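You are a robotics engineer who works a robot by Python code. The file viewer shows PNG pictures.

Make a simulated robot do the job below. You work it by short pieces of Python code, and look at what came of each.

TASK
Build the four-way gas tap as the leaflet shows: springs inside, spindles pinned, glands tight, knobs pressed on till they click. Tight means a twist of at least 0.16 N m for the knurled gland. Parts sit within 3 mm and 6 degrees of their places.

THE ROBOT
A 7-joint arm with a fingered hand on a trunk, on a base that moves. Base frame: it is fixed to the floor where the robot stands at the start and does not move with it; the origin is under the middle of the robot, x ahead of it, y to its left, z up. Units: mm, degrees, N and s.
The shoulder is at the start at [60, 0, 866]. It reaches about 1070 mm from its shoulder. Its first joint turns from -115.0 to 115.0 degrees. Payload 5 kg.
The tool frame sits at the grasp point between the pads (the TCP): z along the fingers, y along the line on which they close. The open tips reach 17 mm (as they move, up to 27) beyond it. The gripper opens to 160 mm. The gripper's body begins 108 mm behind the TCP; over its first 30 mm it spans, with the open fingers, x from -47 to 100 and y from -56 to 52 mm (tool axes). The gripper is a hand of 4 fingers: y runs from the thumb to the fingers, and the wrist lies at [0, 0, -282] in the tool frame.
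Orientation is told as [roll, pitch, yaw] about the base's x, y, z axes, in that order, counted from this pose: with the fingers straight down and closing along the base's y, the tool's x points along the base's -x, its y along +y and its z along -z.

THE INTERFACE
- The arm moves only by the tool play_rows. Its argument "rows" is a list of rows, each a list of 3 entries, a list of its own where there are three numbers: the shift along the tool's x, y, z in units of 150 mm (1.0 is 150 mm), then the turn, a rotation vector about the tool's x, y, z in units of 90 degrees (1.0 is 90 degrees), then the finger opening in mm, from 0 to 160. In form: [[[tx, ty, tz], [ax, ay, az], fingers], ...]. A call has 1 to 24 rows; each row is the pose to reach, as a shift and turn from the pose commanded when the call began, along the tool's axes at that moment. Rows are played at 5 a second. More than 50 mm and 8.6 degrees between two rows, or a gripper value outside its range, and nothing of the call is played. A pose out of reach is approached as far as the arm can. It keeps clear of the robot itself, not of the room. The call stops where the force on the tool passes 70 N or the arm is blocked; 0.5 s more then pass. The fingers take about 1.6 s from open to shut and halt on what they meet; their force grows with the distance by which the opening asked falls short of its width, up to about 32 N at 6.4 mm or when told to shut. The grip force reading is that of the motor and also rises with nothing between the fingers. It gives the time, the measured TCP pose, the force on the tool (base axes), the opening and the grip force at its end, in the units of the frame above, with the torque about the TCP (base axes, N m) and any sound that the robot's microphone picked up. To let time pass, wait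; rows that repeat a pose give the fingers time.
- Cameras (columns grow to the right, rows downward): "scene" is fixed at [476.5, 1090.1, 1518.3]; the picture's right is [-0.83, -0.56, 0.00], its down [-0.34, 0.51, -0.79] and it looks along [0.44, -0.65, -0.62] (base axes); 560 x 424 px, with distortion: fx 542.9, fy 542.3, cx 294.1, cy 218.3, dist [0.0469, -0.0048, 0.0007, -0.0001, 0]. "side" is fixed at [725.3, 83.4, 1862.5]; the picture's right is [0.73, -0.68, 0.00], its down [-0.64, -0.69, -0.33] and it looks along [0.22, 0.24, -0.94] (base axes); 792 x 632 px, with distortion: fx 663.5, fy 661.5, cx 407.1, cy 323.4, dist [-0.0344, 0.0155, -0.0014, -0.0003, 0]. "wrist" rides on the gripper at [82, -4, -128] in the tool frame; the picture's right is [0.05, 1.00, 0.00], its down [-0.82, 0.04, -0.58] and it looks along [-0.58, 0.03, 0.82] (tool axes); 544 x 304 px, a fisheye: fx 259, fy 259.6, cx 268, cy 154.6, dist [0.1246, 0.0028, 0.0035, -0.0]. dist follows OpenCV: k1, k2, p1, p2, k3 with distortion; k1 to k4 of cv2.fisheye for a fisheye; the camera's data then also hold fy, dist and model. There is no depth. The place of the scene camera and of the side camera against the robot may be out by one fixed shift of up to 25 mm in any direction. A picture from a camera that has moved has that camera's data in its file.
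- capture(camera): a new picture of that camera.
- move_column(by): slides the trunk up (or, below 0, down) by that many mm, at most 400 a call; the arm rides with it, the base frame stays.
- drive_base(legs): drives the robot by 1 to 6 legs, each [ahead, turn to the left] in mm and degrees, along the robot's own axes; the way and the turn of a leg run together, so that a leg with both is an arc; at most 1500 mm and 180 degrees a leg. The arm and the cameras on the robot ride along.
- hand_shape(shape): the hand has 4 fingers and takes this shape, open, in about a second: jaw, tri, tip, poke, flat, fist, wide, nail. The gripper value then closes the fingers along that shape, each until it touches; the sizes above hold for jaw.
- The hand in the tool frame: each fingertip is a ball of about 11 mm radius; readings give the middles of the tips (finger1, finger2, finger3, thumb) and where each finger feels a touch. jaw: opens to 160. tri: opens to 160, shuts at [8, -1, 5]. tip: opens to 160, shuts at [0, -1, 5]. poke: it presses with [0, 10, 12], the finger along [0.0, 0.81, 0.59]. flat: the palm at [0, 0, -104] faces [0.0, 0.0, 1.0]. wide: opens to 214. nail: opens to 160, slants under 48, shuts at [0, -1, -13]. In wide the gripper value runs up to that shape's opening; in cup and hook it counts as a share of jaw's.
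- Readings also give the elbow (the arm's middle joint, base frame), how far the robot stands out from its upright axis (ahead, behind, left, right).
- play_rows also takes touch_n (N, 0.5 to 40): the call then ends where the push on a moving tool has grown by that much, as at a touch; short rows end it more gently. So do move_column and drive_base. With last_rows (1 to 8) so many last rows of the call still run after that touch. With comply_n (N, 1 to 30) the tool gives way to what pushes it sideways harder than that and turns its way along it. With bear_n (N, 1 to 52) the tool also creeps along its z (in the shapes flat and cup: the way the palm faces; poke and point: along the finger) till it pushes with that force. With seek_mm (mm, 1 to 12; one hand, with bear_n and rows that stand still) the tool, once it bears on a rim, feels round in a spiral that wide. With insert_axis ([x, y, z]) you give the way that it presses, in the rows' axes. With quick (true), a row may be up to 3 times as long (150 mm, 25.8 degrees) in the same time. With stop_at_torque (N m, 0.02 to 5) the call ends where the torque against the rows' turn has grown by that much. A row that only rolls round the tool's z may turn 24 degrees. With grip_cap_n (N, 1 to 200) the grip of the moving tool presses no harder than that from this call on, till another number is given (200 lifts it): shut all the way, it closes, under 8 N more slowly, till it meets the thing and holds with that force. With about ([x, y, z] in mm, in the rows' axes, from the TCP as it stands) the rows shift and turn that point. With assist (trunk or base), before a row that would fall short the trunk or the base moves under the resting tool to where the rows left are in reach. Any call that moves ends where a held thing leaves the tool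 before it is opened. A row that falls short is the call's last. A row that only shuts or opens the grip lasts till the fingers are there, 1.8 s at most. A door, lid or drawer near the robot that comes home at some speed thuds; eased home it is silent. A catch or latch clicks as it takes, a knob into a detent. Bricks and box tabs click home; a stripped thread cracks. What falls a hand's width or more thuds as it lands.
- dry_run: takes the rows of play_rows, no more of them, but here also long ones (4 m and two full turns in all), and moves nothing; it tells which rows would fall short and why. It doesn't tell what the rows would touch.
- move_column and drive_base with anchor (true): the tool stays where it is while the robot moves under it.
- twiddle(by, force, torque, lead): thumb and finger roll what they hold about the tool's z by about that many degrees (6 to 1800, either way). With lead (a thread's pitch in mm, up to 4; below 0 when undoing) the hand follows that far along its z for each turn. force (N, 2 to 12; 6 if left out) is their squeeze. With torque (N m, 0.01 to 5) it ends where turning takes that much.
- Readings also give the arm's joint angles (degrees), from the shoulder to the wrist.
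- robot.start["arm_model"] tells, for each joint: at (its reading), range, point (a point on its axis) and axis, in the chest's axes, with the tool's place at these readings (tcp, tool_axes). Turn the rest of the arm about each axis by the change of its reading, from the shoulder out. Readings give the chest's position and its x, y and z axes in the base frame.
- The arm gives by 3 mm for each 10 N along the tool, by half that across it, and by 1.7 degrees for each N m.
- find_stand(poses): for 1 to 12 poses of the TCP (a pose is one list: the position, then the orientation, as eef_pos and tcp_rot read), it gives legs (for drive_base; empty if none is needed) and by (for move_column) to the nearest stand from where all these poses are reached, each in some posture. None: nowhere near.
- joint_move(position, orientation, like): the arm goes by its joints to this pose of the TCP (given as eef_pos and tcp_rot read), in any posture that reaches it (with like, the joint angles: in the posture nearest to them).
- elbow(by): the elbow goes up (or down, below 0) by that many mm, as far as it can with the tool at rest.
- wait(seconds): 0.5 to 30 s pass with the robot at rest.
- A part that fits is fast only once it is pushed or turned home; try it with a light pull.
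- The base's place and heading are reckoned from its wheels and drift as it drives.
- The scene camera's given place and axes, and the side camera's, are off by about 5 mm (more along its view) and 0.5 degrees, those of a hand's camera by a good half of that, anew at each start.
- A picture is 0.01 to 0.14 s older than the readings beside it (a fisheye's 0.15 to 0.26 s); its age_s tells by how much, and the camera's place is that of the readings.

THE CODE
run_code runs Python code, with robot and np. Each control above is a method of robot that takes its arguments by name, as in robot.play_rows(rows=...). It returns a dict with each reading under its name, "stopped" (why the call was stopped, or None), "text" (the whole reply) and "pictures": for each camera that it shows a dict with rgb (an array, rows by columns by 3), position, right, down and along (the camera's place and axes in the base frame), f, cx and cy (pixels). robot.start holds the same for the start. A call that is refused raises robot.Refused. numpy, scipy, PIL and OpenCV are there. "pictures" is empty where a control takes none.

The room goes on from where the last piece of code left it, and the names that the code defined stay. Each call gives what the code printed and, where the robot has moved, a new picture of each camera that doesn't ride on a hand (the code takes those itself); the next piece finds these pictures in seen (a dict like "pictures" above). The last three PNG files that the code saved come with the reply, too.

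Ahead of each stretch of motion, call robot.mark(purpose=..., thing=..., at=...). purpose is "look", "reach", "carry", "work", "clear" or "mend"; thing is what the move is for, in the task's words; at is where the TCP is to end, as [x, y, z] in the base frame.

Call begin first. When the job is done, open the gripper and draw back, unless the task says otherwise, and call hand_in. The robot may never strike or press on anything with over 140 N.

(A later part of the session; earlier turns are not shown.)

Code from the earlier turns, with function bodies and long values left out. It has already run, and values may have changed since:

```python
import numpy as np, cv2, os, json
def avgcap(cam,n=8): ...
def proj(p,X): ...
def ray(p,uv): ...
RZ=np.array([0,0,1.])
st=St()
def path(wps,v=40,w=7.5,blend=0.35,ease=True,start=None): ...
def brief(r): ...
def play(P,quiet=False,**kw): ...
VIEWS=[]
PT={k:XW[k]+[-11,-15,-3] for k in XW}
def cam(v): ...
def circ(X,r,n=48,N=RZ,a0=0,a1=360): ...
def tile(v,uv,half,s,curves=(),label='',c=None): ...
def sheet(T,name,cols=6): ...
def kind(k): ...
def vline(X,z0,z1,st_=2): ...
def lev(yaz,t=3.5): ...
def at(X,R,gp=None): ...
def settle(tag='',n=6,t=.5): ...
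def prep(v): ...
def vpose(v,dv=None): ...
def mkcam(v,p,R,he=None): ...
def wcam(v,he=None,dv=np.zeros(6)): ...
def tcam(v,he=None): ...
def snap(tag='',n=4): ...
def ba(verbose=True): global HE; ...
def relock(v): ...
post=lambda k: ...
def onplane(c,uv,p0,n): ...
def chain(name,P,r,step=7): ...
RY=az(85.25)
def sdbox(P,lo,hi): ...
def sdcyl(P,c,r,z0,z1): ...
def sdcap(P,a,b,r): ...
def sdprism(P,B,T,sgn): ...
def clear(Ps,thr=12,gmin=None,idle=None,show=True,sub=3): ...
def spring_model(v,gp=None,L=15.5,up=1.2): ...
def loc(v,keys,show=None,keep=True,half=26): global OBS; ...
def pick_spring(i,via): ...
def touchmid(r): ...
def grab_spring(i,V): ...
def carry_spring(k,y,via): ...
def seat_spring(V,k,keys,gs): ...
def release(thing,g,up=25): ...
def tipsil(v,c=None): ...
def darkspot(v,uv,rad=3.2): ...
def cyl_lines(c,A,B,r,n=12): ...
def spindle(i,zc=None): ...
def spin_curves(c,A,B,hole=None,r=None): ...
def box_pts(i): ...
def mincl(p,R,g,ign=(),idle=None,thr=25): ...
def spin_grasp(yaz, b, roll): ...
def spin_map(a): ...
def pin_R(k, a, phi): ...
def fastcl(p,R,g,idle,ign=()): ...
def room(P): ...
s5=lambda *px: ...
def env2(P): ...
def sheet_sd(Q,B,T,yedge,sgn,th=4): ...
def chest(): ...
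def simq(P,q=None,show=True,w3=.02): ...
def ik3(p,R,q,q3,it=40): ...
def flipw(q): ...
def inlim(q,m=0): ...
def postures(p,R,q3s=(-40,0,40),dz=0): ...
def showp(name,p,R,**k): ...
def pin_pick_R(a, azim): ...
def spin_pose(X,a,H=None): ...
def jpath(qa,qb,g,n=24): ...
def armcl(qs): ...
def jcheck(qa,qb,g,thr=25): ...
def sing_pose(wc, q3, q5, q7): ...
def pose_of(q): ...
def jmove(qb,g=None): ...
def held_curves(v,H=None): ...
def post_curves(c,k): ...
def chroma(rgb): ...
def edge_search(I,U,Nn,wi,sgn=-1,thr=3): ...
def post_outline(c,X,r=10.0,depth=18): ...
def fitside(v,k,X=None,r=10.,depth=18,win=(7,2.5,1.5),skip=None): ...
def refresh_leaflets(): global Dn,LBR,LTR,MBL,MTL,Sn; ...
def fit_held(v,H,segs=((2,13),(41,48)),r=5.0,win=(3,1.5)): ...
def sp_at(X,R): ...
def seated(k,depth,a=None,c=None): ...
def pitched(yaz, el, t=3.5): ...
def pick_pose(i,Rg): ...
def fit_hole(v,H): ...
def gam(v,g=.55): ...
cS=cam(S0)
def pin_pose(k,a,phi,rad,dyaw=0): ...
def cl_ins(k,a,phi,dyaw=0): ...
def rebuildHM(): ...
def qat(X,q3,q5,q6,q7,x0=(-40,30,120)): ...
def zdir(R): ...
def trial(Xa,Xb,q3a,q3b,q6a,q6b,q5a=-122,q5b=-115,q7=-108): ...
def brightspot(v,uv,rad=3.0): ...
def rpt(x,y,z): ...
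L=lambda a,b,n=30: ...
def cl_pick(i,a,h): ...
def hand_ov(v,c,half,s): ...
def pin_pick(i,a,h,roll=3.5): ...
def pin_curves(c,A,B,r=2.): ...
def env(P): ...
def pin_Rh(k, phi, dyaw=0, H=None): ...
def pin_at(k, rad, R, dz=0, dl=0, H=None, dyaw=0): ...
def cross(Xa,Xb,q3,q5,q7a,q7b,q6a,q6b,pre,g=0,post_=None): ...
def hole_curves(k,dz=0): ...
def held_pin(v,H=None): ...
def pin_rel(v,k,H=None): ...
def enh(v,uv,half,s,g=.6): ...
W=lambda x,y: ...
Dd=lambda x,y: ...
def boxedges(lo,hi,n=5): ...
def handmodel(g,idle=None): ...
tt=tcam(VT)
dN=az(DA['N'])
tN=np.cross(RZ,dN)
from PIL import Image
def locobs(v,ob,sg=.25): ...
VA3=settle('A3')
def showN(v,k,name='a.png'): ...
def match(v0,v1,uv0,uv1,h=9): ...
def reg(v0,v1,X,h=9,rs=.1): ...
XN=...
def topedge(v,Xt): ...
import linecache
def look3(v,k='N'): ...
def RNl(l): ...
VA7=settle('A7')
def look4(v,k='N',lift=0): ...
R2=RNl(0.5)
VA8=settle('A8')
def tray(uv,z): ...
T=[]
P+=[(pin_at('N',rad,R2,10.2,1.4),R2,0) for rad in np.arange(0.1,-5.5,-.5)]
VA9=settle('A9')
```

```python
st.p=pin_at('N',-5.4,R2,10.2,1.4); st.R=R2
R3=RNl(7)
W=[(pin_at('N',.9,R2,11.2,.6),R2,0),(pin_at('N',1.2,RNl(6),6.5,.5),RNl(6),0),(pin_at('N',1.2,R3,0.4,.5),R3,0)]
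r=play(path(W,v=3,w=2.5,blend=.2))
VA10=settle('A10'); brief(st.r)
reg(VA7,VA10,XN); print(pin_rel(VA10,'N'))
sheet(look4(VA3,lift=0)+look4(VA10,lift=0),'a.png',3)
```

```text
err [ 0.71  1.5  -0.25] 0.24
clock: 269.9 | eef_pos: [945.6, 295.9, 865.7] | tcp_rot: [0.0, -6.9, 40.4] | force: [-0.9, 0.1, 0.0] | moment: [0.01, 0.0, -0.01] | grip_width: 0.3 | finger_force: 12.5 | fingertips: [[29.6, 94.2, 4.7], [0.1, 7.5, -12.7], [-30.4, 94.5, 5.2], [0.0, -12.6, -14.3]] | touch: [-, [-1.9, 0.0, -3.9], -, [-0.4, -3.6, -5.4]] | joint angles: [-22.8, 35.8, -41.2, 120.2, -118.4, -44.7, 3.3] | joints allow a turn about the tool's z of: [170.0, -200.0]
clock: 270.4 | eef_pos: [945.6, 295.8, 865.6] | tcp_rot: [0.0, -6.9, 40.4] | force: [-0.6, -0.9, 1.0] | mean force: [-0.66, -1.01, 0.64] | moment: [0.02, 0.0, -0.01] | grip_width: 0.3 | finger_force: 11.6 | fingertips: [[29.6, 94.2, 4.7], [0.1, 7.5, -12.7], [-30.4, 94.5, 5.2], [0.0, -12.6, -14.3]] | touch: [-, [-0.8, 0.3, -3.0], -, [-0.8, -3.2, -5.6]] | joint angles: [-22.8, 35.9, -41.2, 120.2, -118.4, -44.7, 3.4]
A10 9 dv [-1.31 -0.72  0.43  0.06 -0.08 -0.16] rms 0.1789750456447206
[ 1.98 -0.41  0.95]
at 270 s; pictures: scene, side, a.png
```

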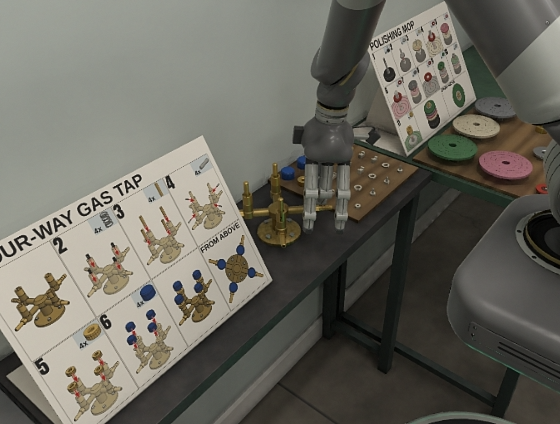

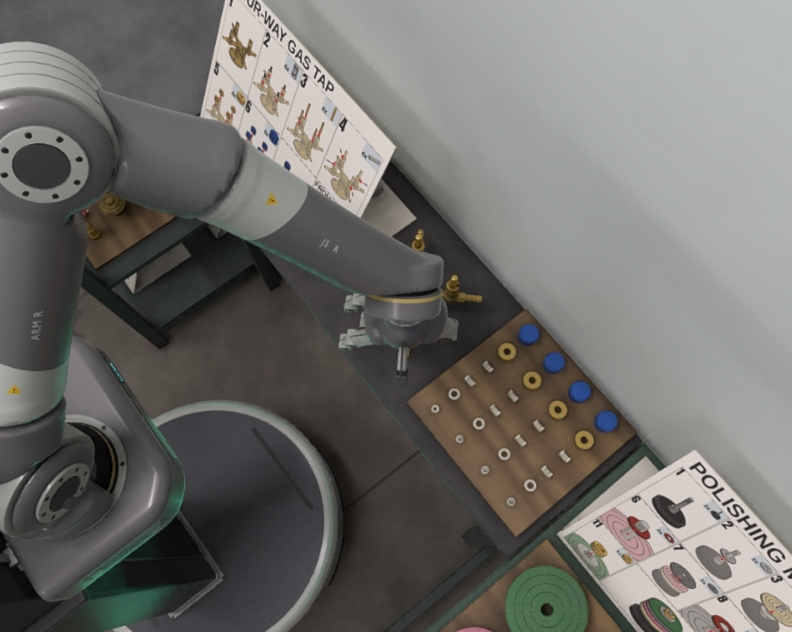

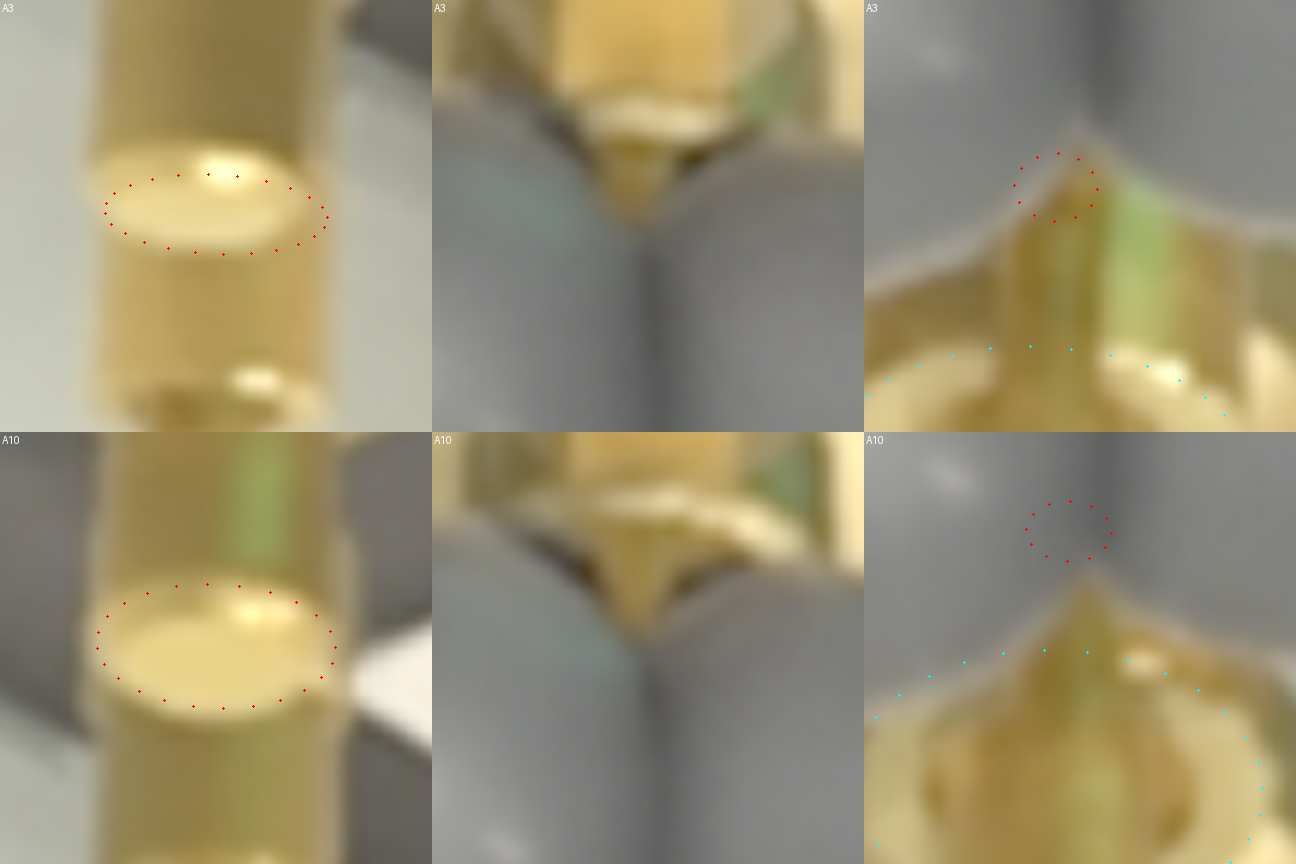

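```python
R4=RNl(-2)
robot.mark(purpose='mend',thing='pin 1 into the near spindle',at=[float(x) for x in pin_at('N',-2,R4,14.8,.5)])
W=[(pin_at('N',.9,RNl(4),6,.6),RNl(4),0),(pin_at('N',.6,RNl(-1),12,.7),RNl(-1),0),(pin_at('N',0.,R4,14.8,.7),R4,0)]
r=play(path(W,v=3,w=2.5,blend=.2),grip_cap_n=8)
VA11=settle('A11'); brief(st.r)
reg(VA9,VA11,XN); print(pin_rel(VA11,'N'))
sheet(look4(VA8,lift=11)+look4(VA11,lift=15),'a.png',3)
```

```text
err [-0.44  0.6  -1.83] 0.22
clock: 272.1 | eef_pos: [945.0, 295.2, 881.0] | tcp_rot: [0.1, 1.8, 40.2] | force: [-5.8, -3.5, -1.1] | moment: [-0.01, 0.01, -0.01] | grip_width: 0.3 | finger_force: 8.0 | fingertips: [[29.6, 94.2, 4.7], [0.1, 7.5, -12.7], [-30.4, 94.5, 5.2], [0.0, -12.6, -14.3]] | touch: [-, [-0.7, 0.0, -3.4], -, [-3.0, -4.2, -2.9]] | joint angles: [-31.1, 39.0, -47.6, 115.4, -127.2, -51.8, 19.0] | joints allow a turn about the tool's z of: [160.0, -210.0]
clock: 272.6 | eef_pos: [945.1, 295.1, 881.0] | tcp_rot: [0.1, 1.8, 40.2] | force: [-4.4, -3.2, -2.8] | mean force: [-4.69, -2.74, -1.61] | moment: [-0.02, 0.01, -0.01] | grip_width: 0.3 | finger_force: 7.8 | fingertips: [[29.6, 94.2, 4.7], [0.1, 7.5, -12.7], [-30.4, 94.5, 5.2], [0.0, -12.6, -14.3]] | touch: [-, [-1.4, -0.2, -3.8], -, [-3.0, -1.9, -2.9]] | joint angles: [-31.1, 39.0, -47.6, 115.4, -127.2, -51.8, 19.0]
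A11 11 dv [-1.32 -0.92  1.29  0.2  -0.08 -0.21] rms 0.45985258038875676
[ 1.39 -0.31 15.01]
at 273 s; pictures: scene, side, a.png
```

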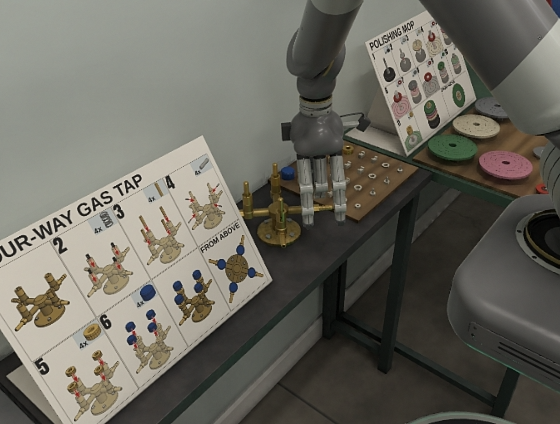

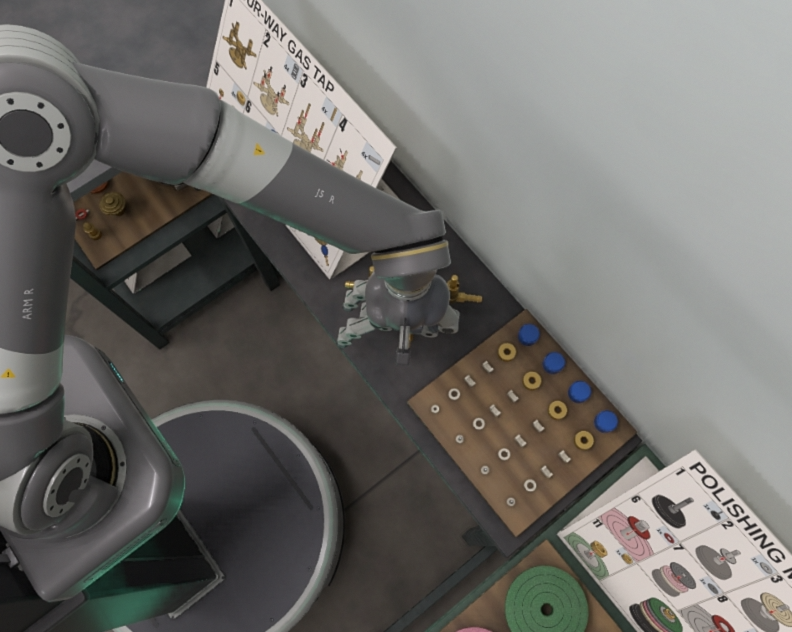

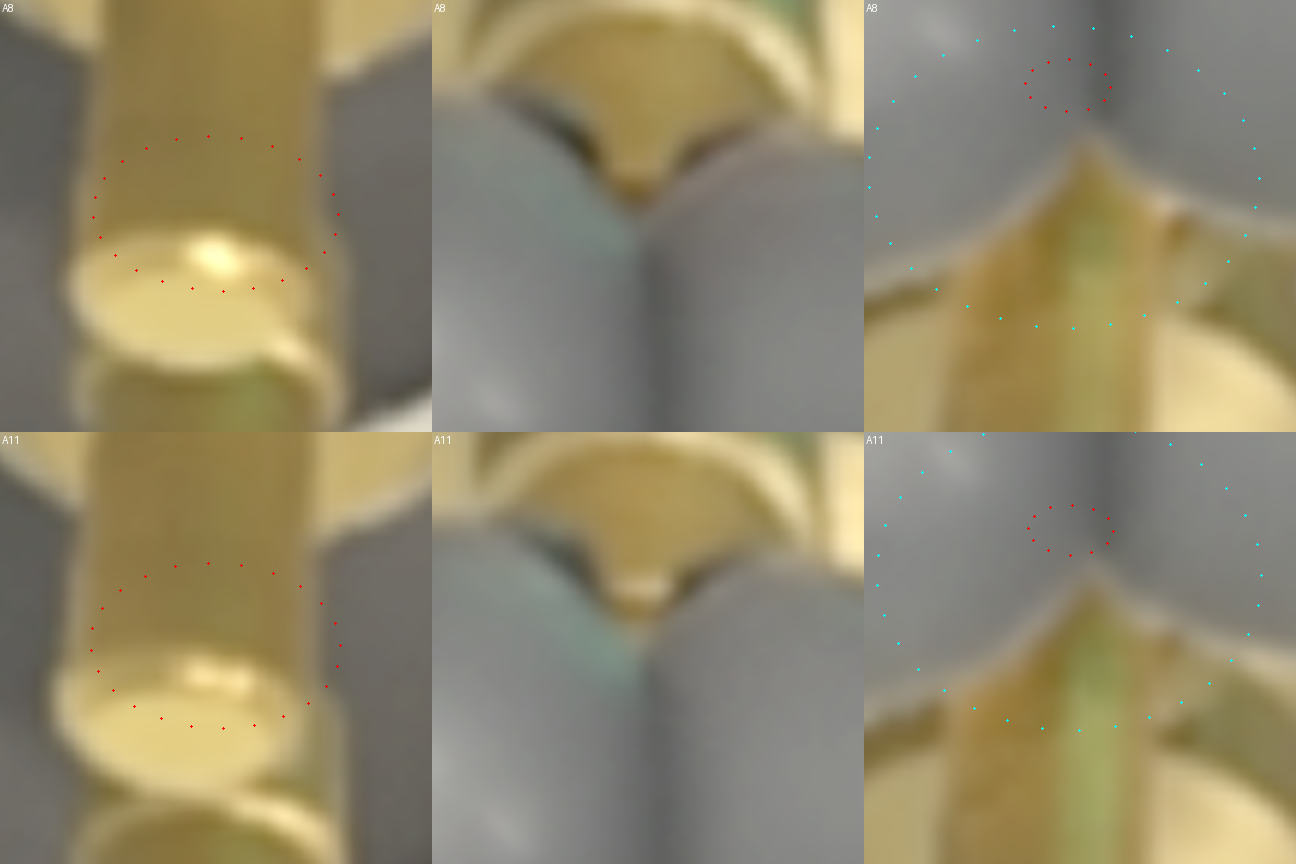

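```python
R5=RNl(-7)
P=[(pin_at('N',0.,RNl(-2-5*t),14.8+1.3*t,.7),RNl(-2-5*t),0) for t in (.2,.5,.8,1)]
r=play(P)
VA12=settle('A12'); brief(st.r)
reg(VA11,VA12,XN); print(pin_rel(VA12,'N'))
sheet(look4(VA11,lift=15)+look4(VA12,lift=16),'a.png',3)
```

```text
err [ 0.21  0.03 -0.35] 0.29
clock: 273.6 | eef_pos: [945.5, 294.5, 885.2] | tcp_rot: [-0.2, 7.2, 40.1] | force: [-2.5, -1.4, -0.9] | moment: [-0.01, 0.02, 0.02] | grip_width: 0.3 | finger_force: 7.8 | fingertips: [[29.6, 94.2, 4.7], [0.1, 7.5, -12.7], [-30.4, 94.5, 5.2], [0.0, -12.6, -14.3]] | touch: [-, [-0.6, 0.4, -2.7], -, [-1.0, -3.1, -5.2]] | joint angles: [-34.5, 41.9, -50.0, 112.4, -130.5, -56.1, 26.3] | joints allow a turn about the tool's z of: [150.0, -220.0]
clock: 274.1 | eef_pos: [945.6, 294.4, 885.2] | tcp_rot: [-0.2, 7.2, 40.1] | force: [-3.5, -1.5, -0.5] | mean force: [-2.15, -1.45, -0.74] | moment: [-0.02, 0.0, 0.02] | grip_width: 0.3 | finger_force: 7.9 | fingertips: [[29.6, 94.2, 4.7], [0.1, 7.5, -12.7], [-30.4, 94.5, 5.2], [0.0, -12.6, -14.3]] | touch: [-, [-1.8, -0.7, -3.2], -, [-0.6, -3.0, -3.8]] | joint angles: [-34.5, 41.9, -50.0, 112.4, -130.5, -56.0, 26.3]
A12 9 dv [-1.14  0.26  1.1   0.37 -0.18 -0.2 ] rms 0.6939359011705618
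[ 0.46 -0.48 17.23]
at 274 s; pictures: scene, side, a.png
```

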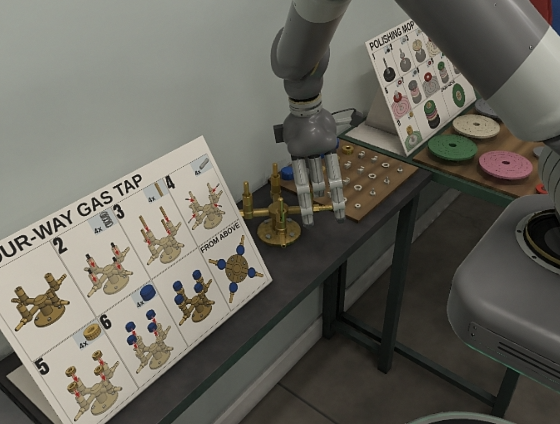

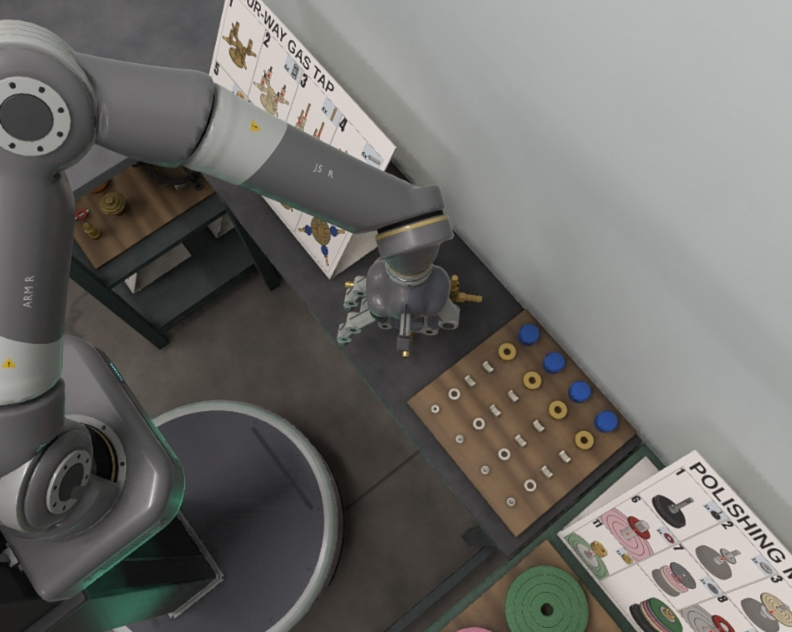

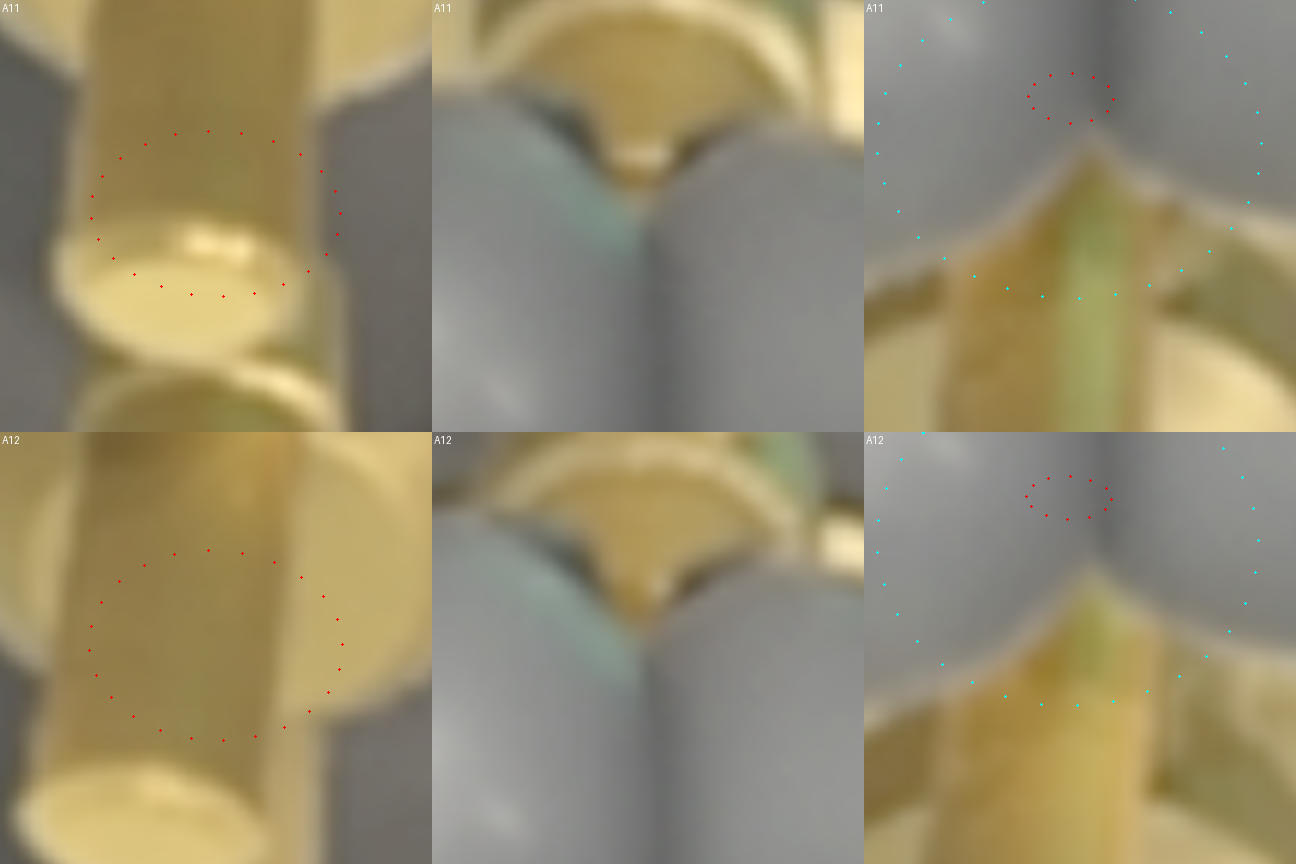

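```python
print(pin_rel(dict(VA12,dv=np.zeros(6)),'N'),pin_rel(dict(VA11,dv=np.zeros(6)),'N'))
BR,TR=PT['leafBR'],PT['leafTR']; print(BR,TR,RY)
nrm=np.cross(RY,TR-BR); nrm/=np.linalg.norm(nrm)
def onleaf(uv):
    v=ray(cS,np.array(uv,float))[0]; o=cS['position']; return o+v*((BR-o)@nrm)/(v@nrm)
PAN={'p4':onleaf((30+1060/6,150+340/6)),'p7':onleaf((30+980/6,150+880/6)),'p6':onleaf((30+720/6,150+1180/6)),'top':onleaf((30+1240/6,150+710/6)),'p5':onleaf((30+390/6,150+1440/6))}
for k,X in PAN.items():
    L=[]
    for i,v in enumerate(VIEWS):
        c=cam(v); d=X-c['position']; dist=np.linalg.norm(d)
        if d@c['along']<.3*dist: continue
        uv=proj(c,X)[0]
        if 10<uv[0]<534 and 10<uv[1]<294: L.append((round(float(dist/np.sqrt(abs(d@nrm)/dist))),i,np.round(uv).tolist()))
    print(k,np.round(X),sorted(L)[:6])
```

```text
[-0.25  0.39 16.02] [-0.23 -0.23 13.67]
[922.77 471.56 771.86] [1074.55  458.28 1038.12] [0.08 1.   0.  ]
p4 [1029.  524.  949.] [(700, 14, [440.0, 287.0]), (717, 42, [365.0, 101.0]), (751, 43, [360.0, 106.0]), (804, 44, [357.0, 117.0]), (812, 54, [125.0, 286.0]), (819, 55, [123.0, 283.0])]
p7 [979. 631. 847.] [(617, 12, [376.0, 243.0]), (622, 11, [373.0, 234.0]), (765, 34, [429.0, 240.0]), (765, 35, [429.0, 239.0]), (771, 86, [421.0, 284.0]), (775, 83, [419.0, 280.0])]
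p6 [977. 737. 828.] [(894, 11, [395.0, 251.0]), (894, 12, [398.0, 258.0]), (1051, 34, [450.0, 247.0]), (1051, 35, [449.0, 247.0]), (1063, 86, [441.0, 290.0]), (1069, 83, [438.0, 285.0])]
top [967. 531. 840.] [(427, 12, [347.0, 194.0]), (439, 11, [344.0, 186.0]), (544, 87, [399.0, 261.0]), (549, 86, [397.0, 252.0]), (550, 83, [395.0, 249.0]), (551, 84, [396.0, 249.0])]
p5 [986. 836. 829.] [(1167, 11, [408.0, 272.0]), (1173, 12, [410.0, 278.0]), (1336, 35, [463.0, 262.0]), (1337, 34, [463.0, 262.0]), (1373, 1, [416.0, 289.0]), (1373, 2, [416.0, 289.0])]
at 274 s; pictures: none, as the robot has not moved
```

```python
S_=avgcap('scene',40)
up=(TR-BR)/np.linalg.norm(TR-BR); rt=-RY
from scipy.ndimage import gaussian_filter
def rect(X,half=62,s=7):
    n=int(2*half*s); a,b=np.meshgrid(np.linspace(-half,half,n),np.linspace(half,-half,n))
    U=proj(cS,(X+a[...,None]*rt+b[...,None]*up).reshape(-1,3)).reshape(n,n,2).astype(np.float32)
    I=S_['rgb'].astype(np.float32); I=I+1.0*(I-gaussian_filter(I,(.9,.9,0)))
    return Image.fromarray(np.clip(cv2.remap(I,U[...,0],U[...,1],cv2.INTER_LANCZOS4)*1.25,0,255).astype('uint8'))
sheet([rect(PAN[k]) for k in ('p4','p5','p6','p7')],'a.png',2)
```

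```text
at 274 s; pictures: a.png
```

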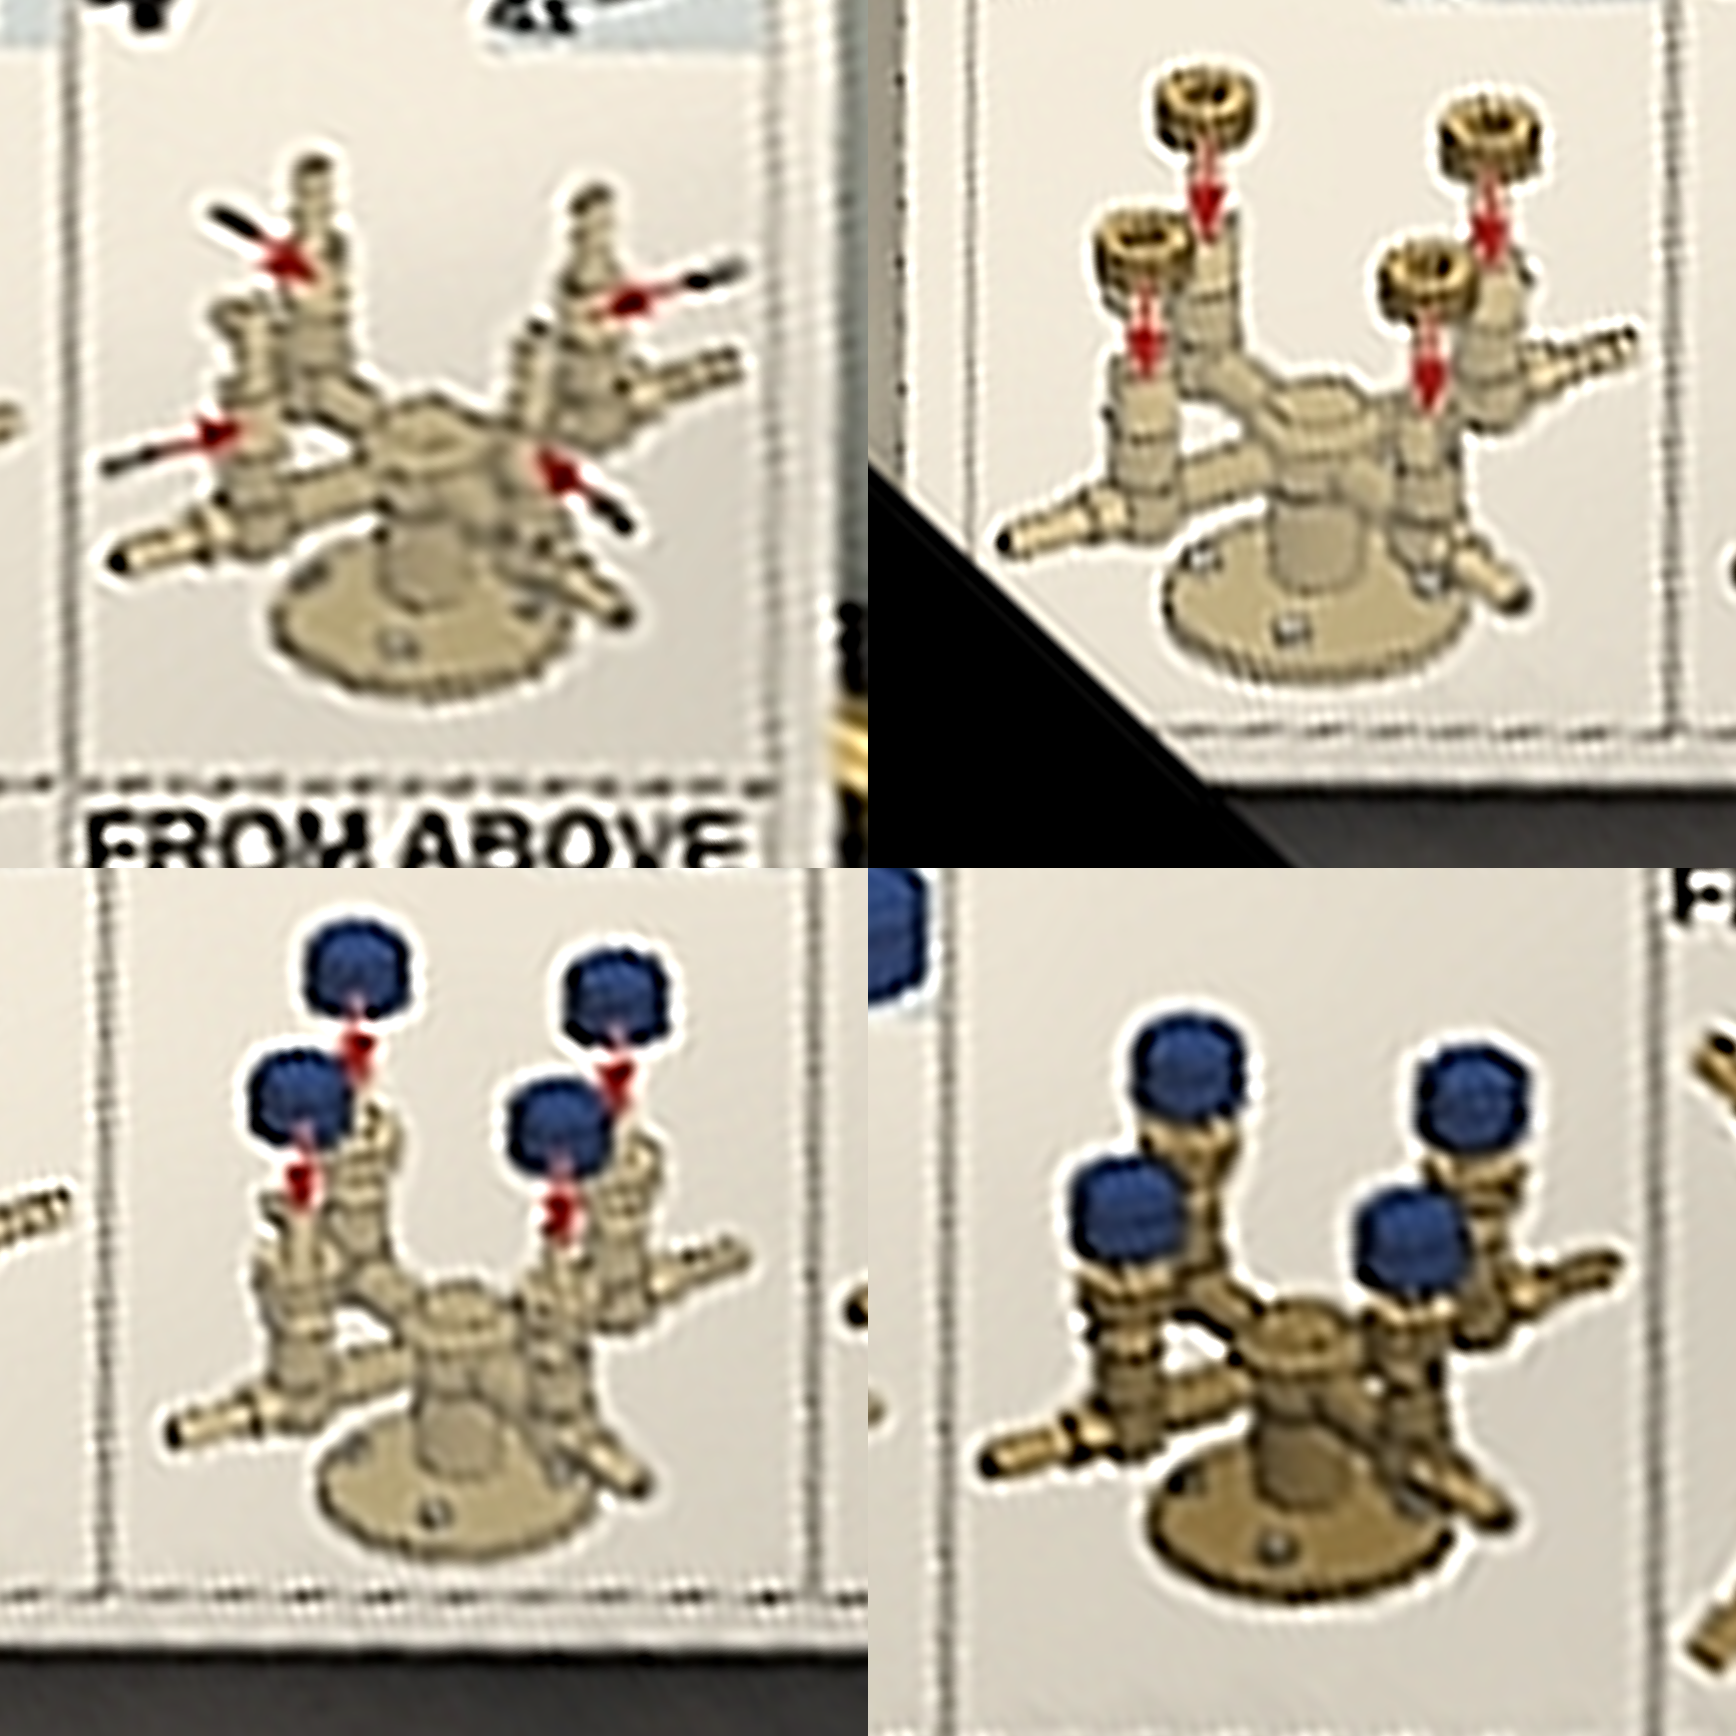

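```python
D_=avgcap('side',20)
c=cam(VA12)
def spx(lift,li,ll):
    a=RZ*np.cos(np.radians(li))-dN*np.sin(np.radians(li))+tN*np.sin(np.radians(ll)); a/=np.linalg.norm(a)
    e=(a*[1,1,0]); e=e/np.linalg.norm(e)
    O=post('N')+e*.4; B=O-a*(20.3-lift); Tt=B+a*50.8; return B,Tt,a
B,Tt,a=spx(14.5,10,4)
cv=[circ(Tt,3.9,24,a),np.r_[cyl_lines(c,B+a*8,Tt-a*1,4.9),circ(Tt-a,4.9,24,a)],circ(post('N'),9.75,32)]
T=[tile(gam(VA12,.8),np.array([257,215.]),60,7,cv),tile(gam(S_,.7),proj(cS,post('N')+[0,0,15])[0],30,14,[np.array([B+a*t for t in range(0,51,5)]),circ(post('N'),9.75,16)],c=cS)]
sheet(T,'a.png',2)
```

```text
at 274 s; pictures: a.png
```

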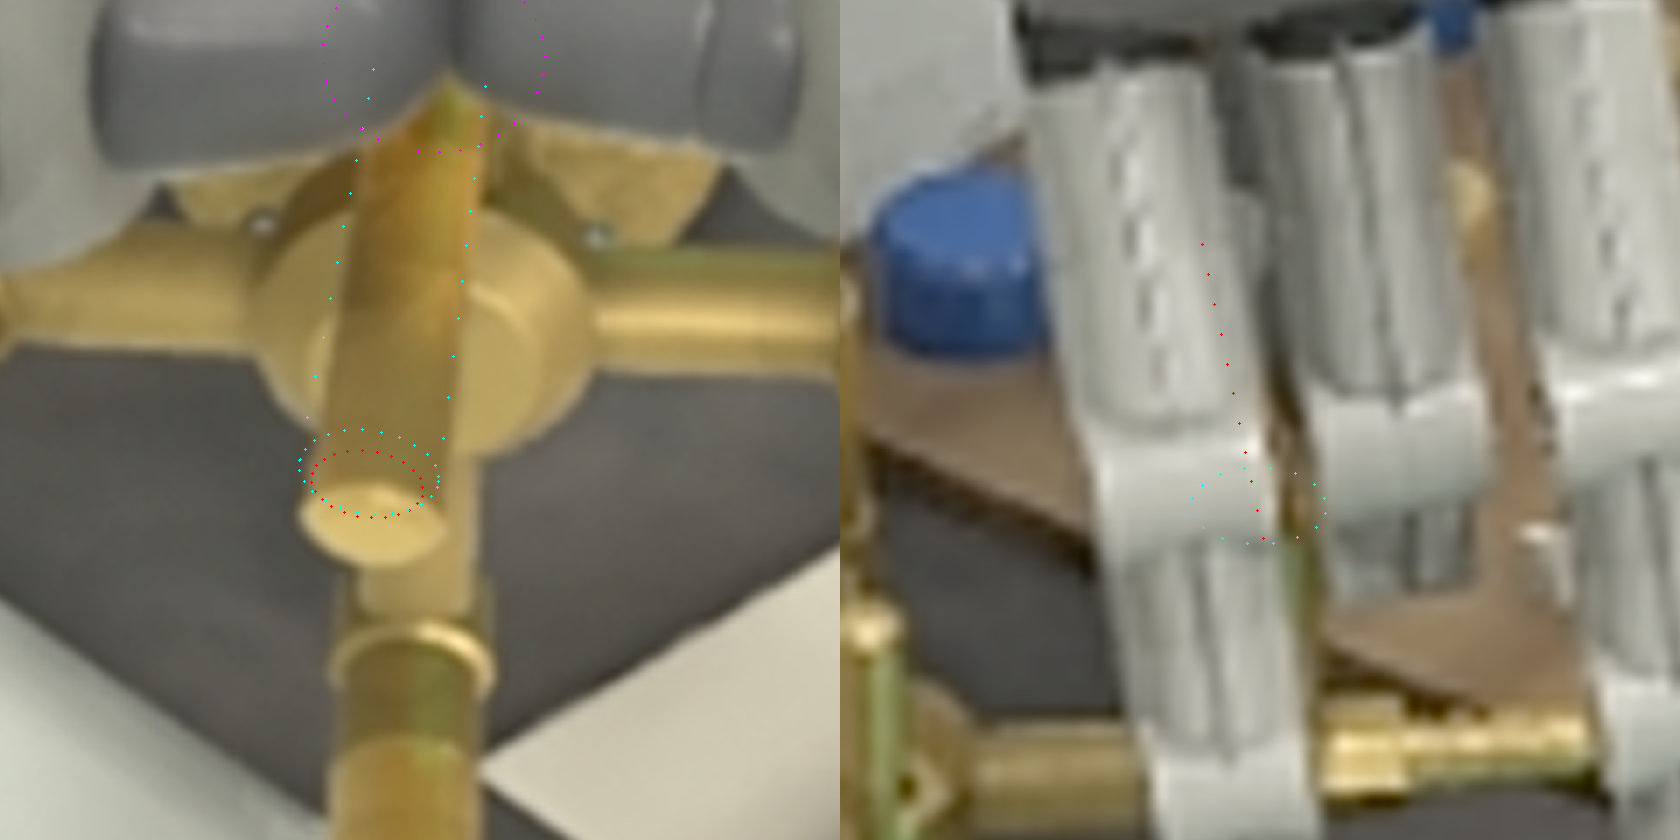

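```python
R6=RNl(-11.5)
P=[(pin_at('N',-.2*t,RNl(-7-4.5*t),16.1-1.0*t,.7),RNl(-7-4.5*t),0) for t in (.2,.5,.8,1)]
r=play(P,touch_n=4)
VA13=settle('A13',t=1); brief(st.r)
print(pin_rel(dict(VA13,dv=np.zeros(6)),'N'))
def spview(v,lift,li,ll):
    c=cam(v); B,Tt,a=spx(lift,li,ll)
    return tile(gam(v,.8),np.array([257,190.]),66,6,[circ(Tt,3.9,24,a),circ(post('N'),9.75,32),circ(PT['hub'],13.64,24),circ(post('F'),9.75,24)],v['tag'])
sheet([spview(dict(VA12,dv=np.zeros(6)),16,12,4),spview(VA13,15,11,4)],'a.png',2)
```

```text
err [-1.39  0.14 -0.43] 0.26
clock: 275.1 | eef_pos: [944.0, 294.7, 885.4] | tcp_rot: [-0.1, 11.3, 40.3] | force: [-3.5, -1.9, 1.4] | moment: [-0.01, 0.01, 0.0] | grip_width: 0.3 | finger_force: 7.7 | fingertips: [[29.6, 94.2, 4.7], [0.1, 7.5, -12.7], [-30.4, 94.5, 5.2], [0.0, -12.6, -14.3]] | touch: [-, [-0.4, 1.0, -4.2], -, [0.2, -3.1, -4.2]] | joint angles: [-36.2, 44.4, -51.1, 109.9, -132.3, -59.6, 31.1] | joints allow a turn about the tool's z of: [150.0, -220.0]
clock: 276.1 | eef_pos: [944.0, 294.7, 885.3] | tcp_rot: [0.0, 11.3, 40.3] | force: [-2.8, -2.0, 1.6] | mean force: [-2.75, -1.53, 0.96] | moment: [0.01, -0.03, -0.03] | grip_width: 0.3 | finger_force: 7.4 | fingertips: [[29.6, 94.2, 4.7], [0.1, 7.5, -12.7], [-30.4, 94.5, 5.2], [0.0, -12.6, -14.3]] | touch: [-, [-1.1, 0.4, -4.4], -, [-0.5, -3.3, -3.4]] | joint angles: [-36.1, 44.4, -51.1, 109.9, -132.3, -59.7, 31.1]
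[-0.14 -0.19 15.02]
at 276 s; pictures: scene, side, a.png
```

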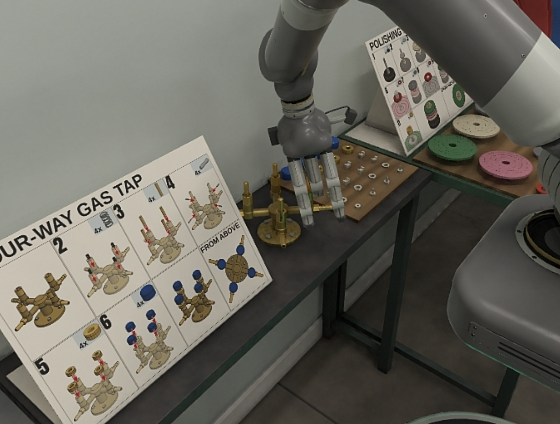

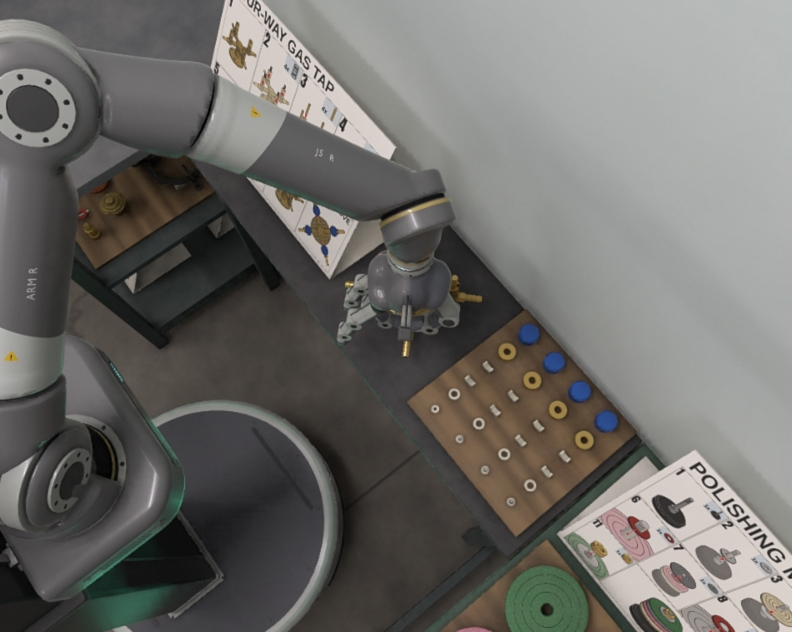

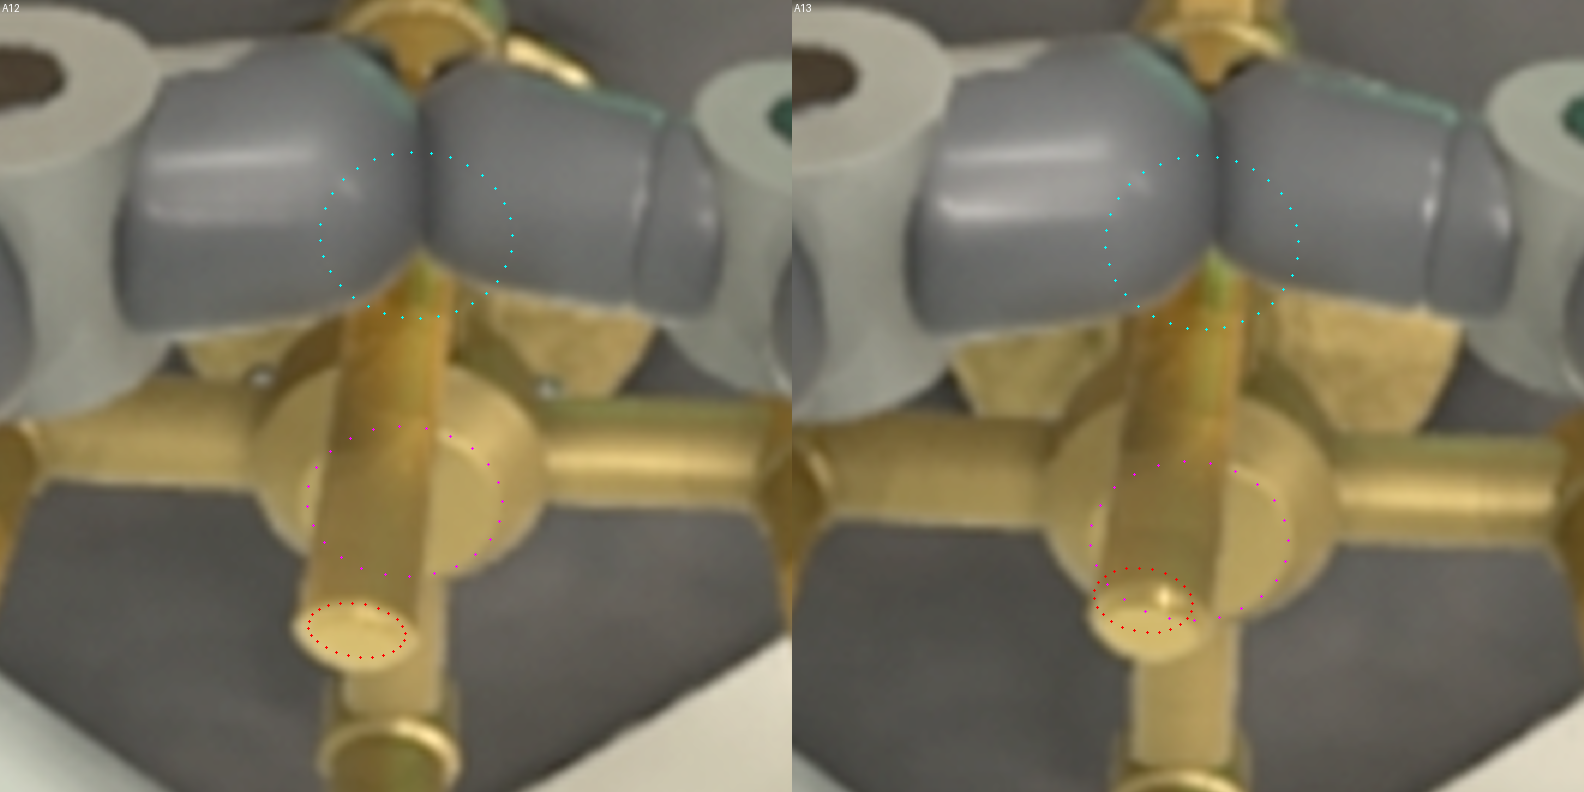

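```python
P=[(pin_at('N',-.2+2.0*t,RNl(-11.5+3.5*t),15.1-.3*t,.7),RNl(-11.5+3.5*t),0) for t in (.2,.5,.8,1)]
r=play(P)
VA14=settle('A14',t=1); brief(st.r)
print(pin_rel(dict(VA14,dv=np.zeros(6)),'N'))
sheet([spview(VA13,16,13,3),spview(VA14,15,8,3)],'a.png',2)
```

```text
err [0.21 2.7  0.37] 0.15
clock: 277.2 | eef_pos: [944.1, 296.0, 884.9] | tcp_rot: [0.0, 7.9, 40.3] | force: [1.2, 0.7, 0.0] | moment: [-0.01, 0.0, 0.02] | grip_width: 0.3 | finger_force: 7.6 | fingertips: [[29.6, 94.2, 4.7], [0.1, 7.5, -12.7], [-30.4, 94.5, 5.2], [0.0, -12.6, -14.3]] | touch: [-, [-0.8, -0.6, -3.7], -, [-0.2, -3.5, -5.0]] | joint angles: [-34.7, 42.4, -50.2, 112.0, -130.8, -56.6, 26.9] | joints allow a turn about the tool's z of: [150.0, -220.0]
clock: 278.3 | eef_pos: [943.7, 295.9, 884.8] | tcp_rot: [0.1, 8.0, 40.3] | force: [-0.3, 0.3, -0.5] | mean force: [0.35, 0.13, -0.14] | moment: [0.02, 0.0, 0.0] | grip_width: 0.3 | finger_force: 7.9 | fingertips: [[29.6, 94.2, 4.7], [0.1, 7.5, -12.7], [-30.4, 94.5, 5.2], [0.0, -12.6, -14.3]] | touch: [-, [-0.6, 0.2, -3.6], -, [0.2, -2.5, -4.2]] | joint angles: [-34.7, 42.5, -50.2, 112.0, -130.8, -56.7, 26.9]
[-0.11 -0.37 14.79]
at 278 s; pictures: scene, side, a.png
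```

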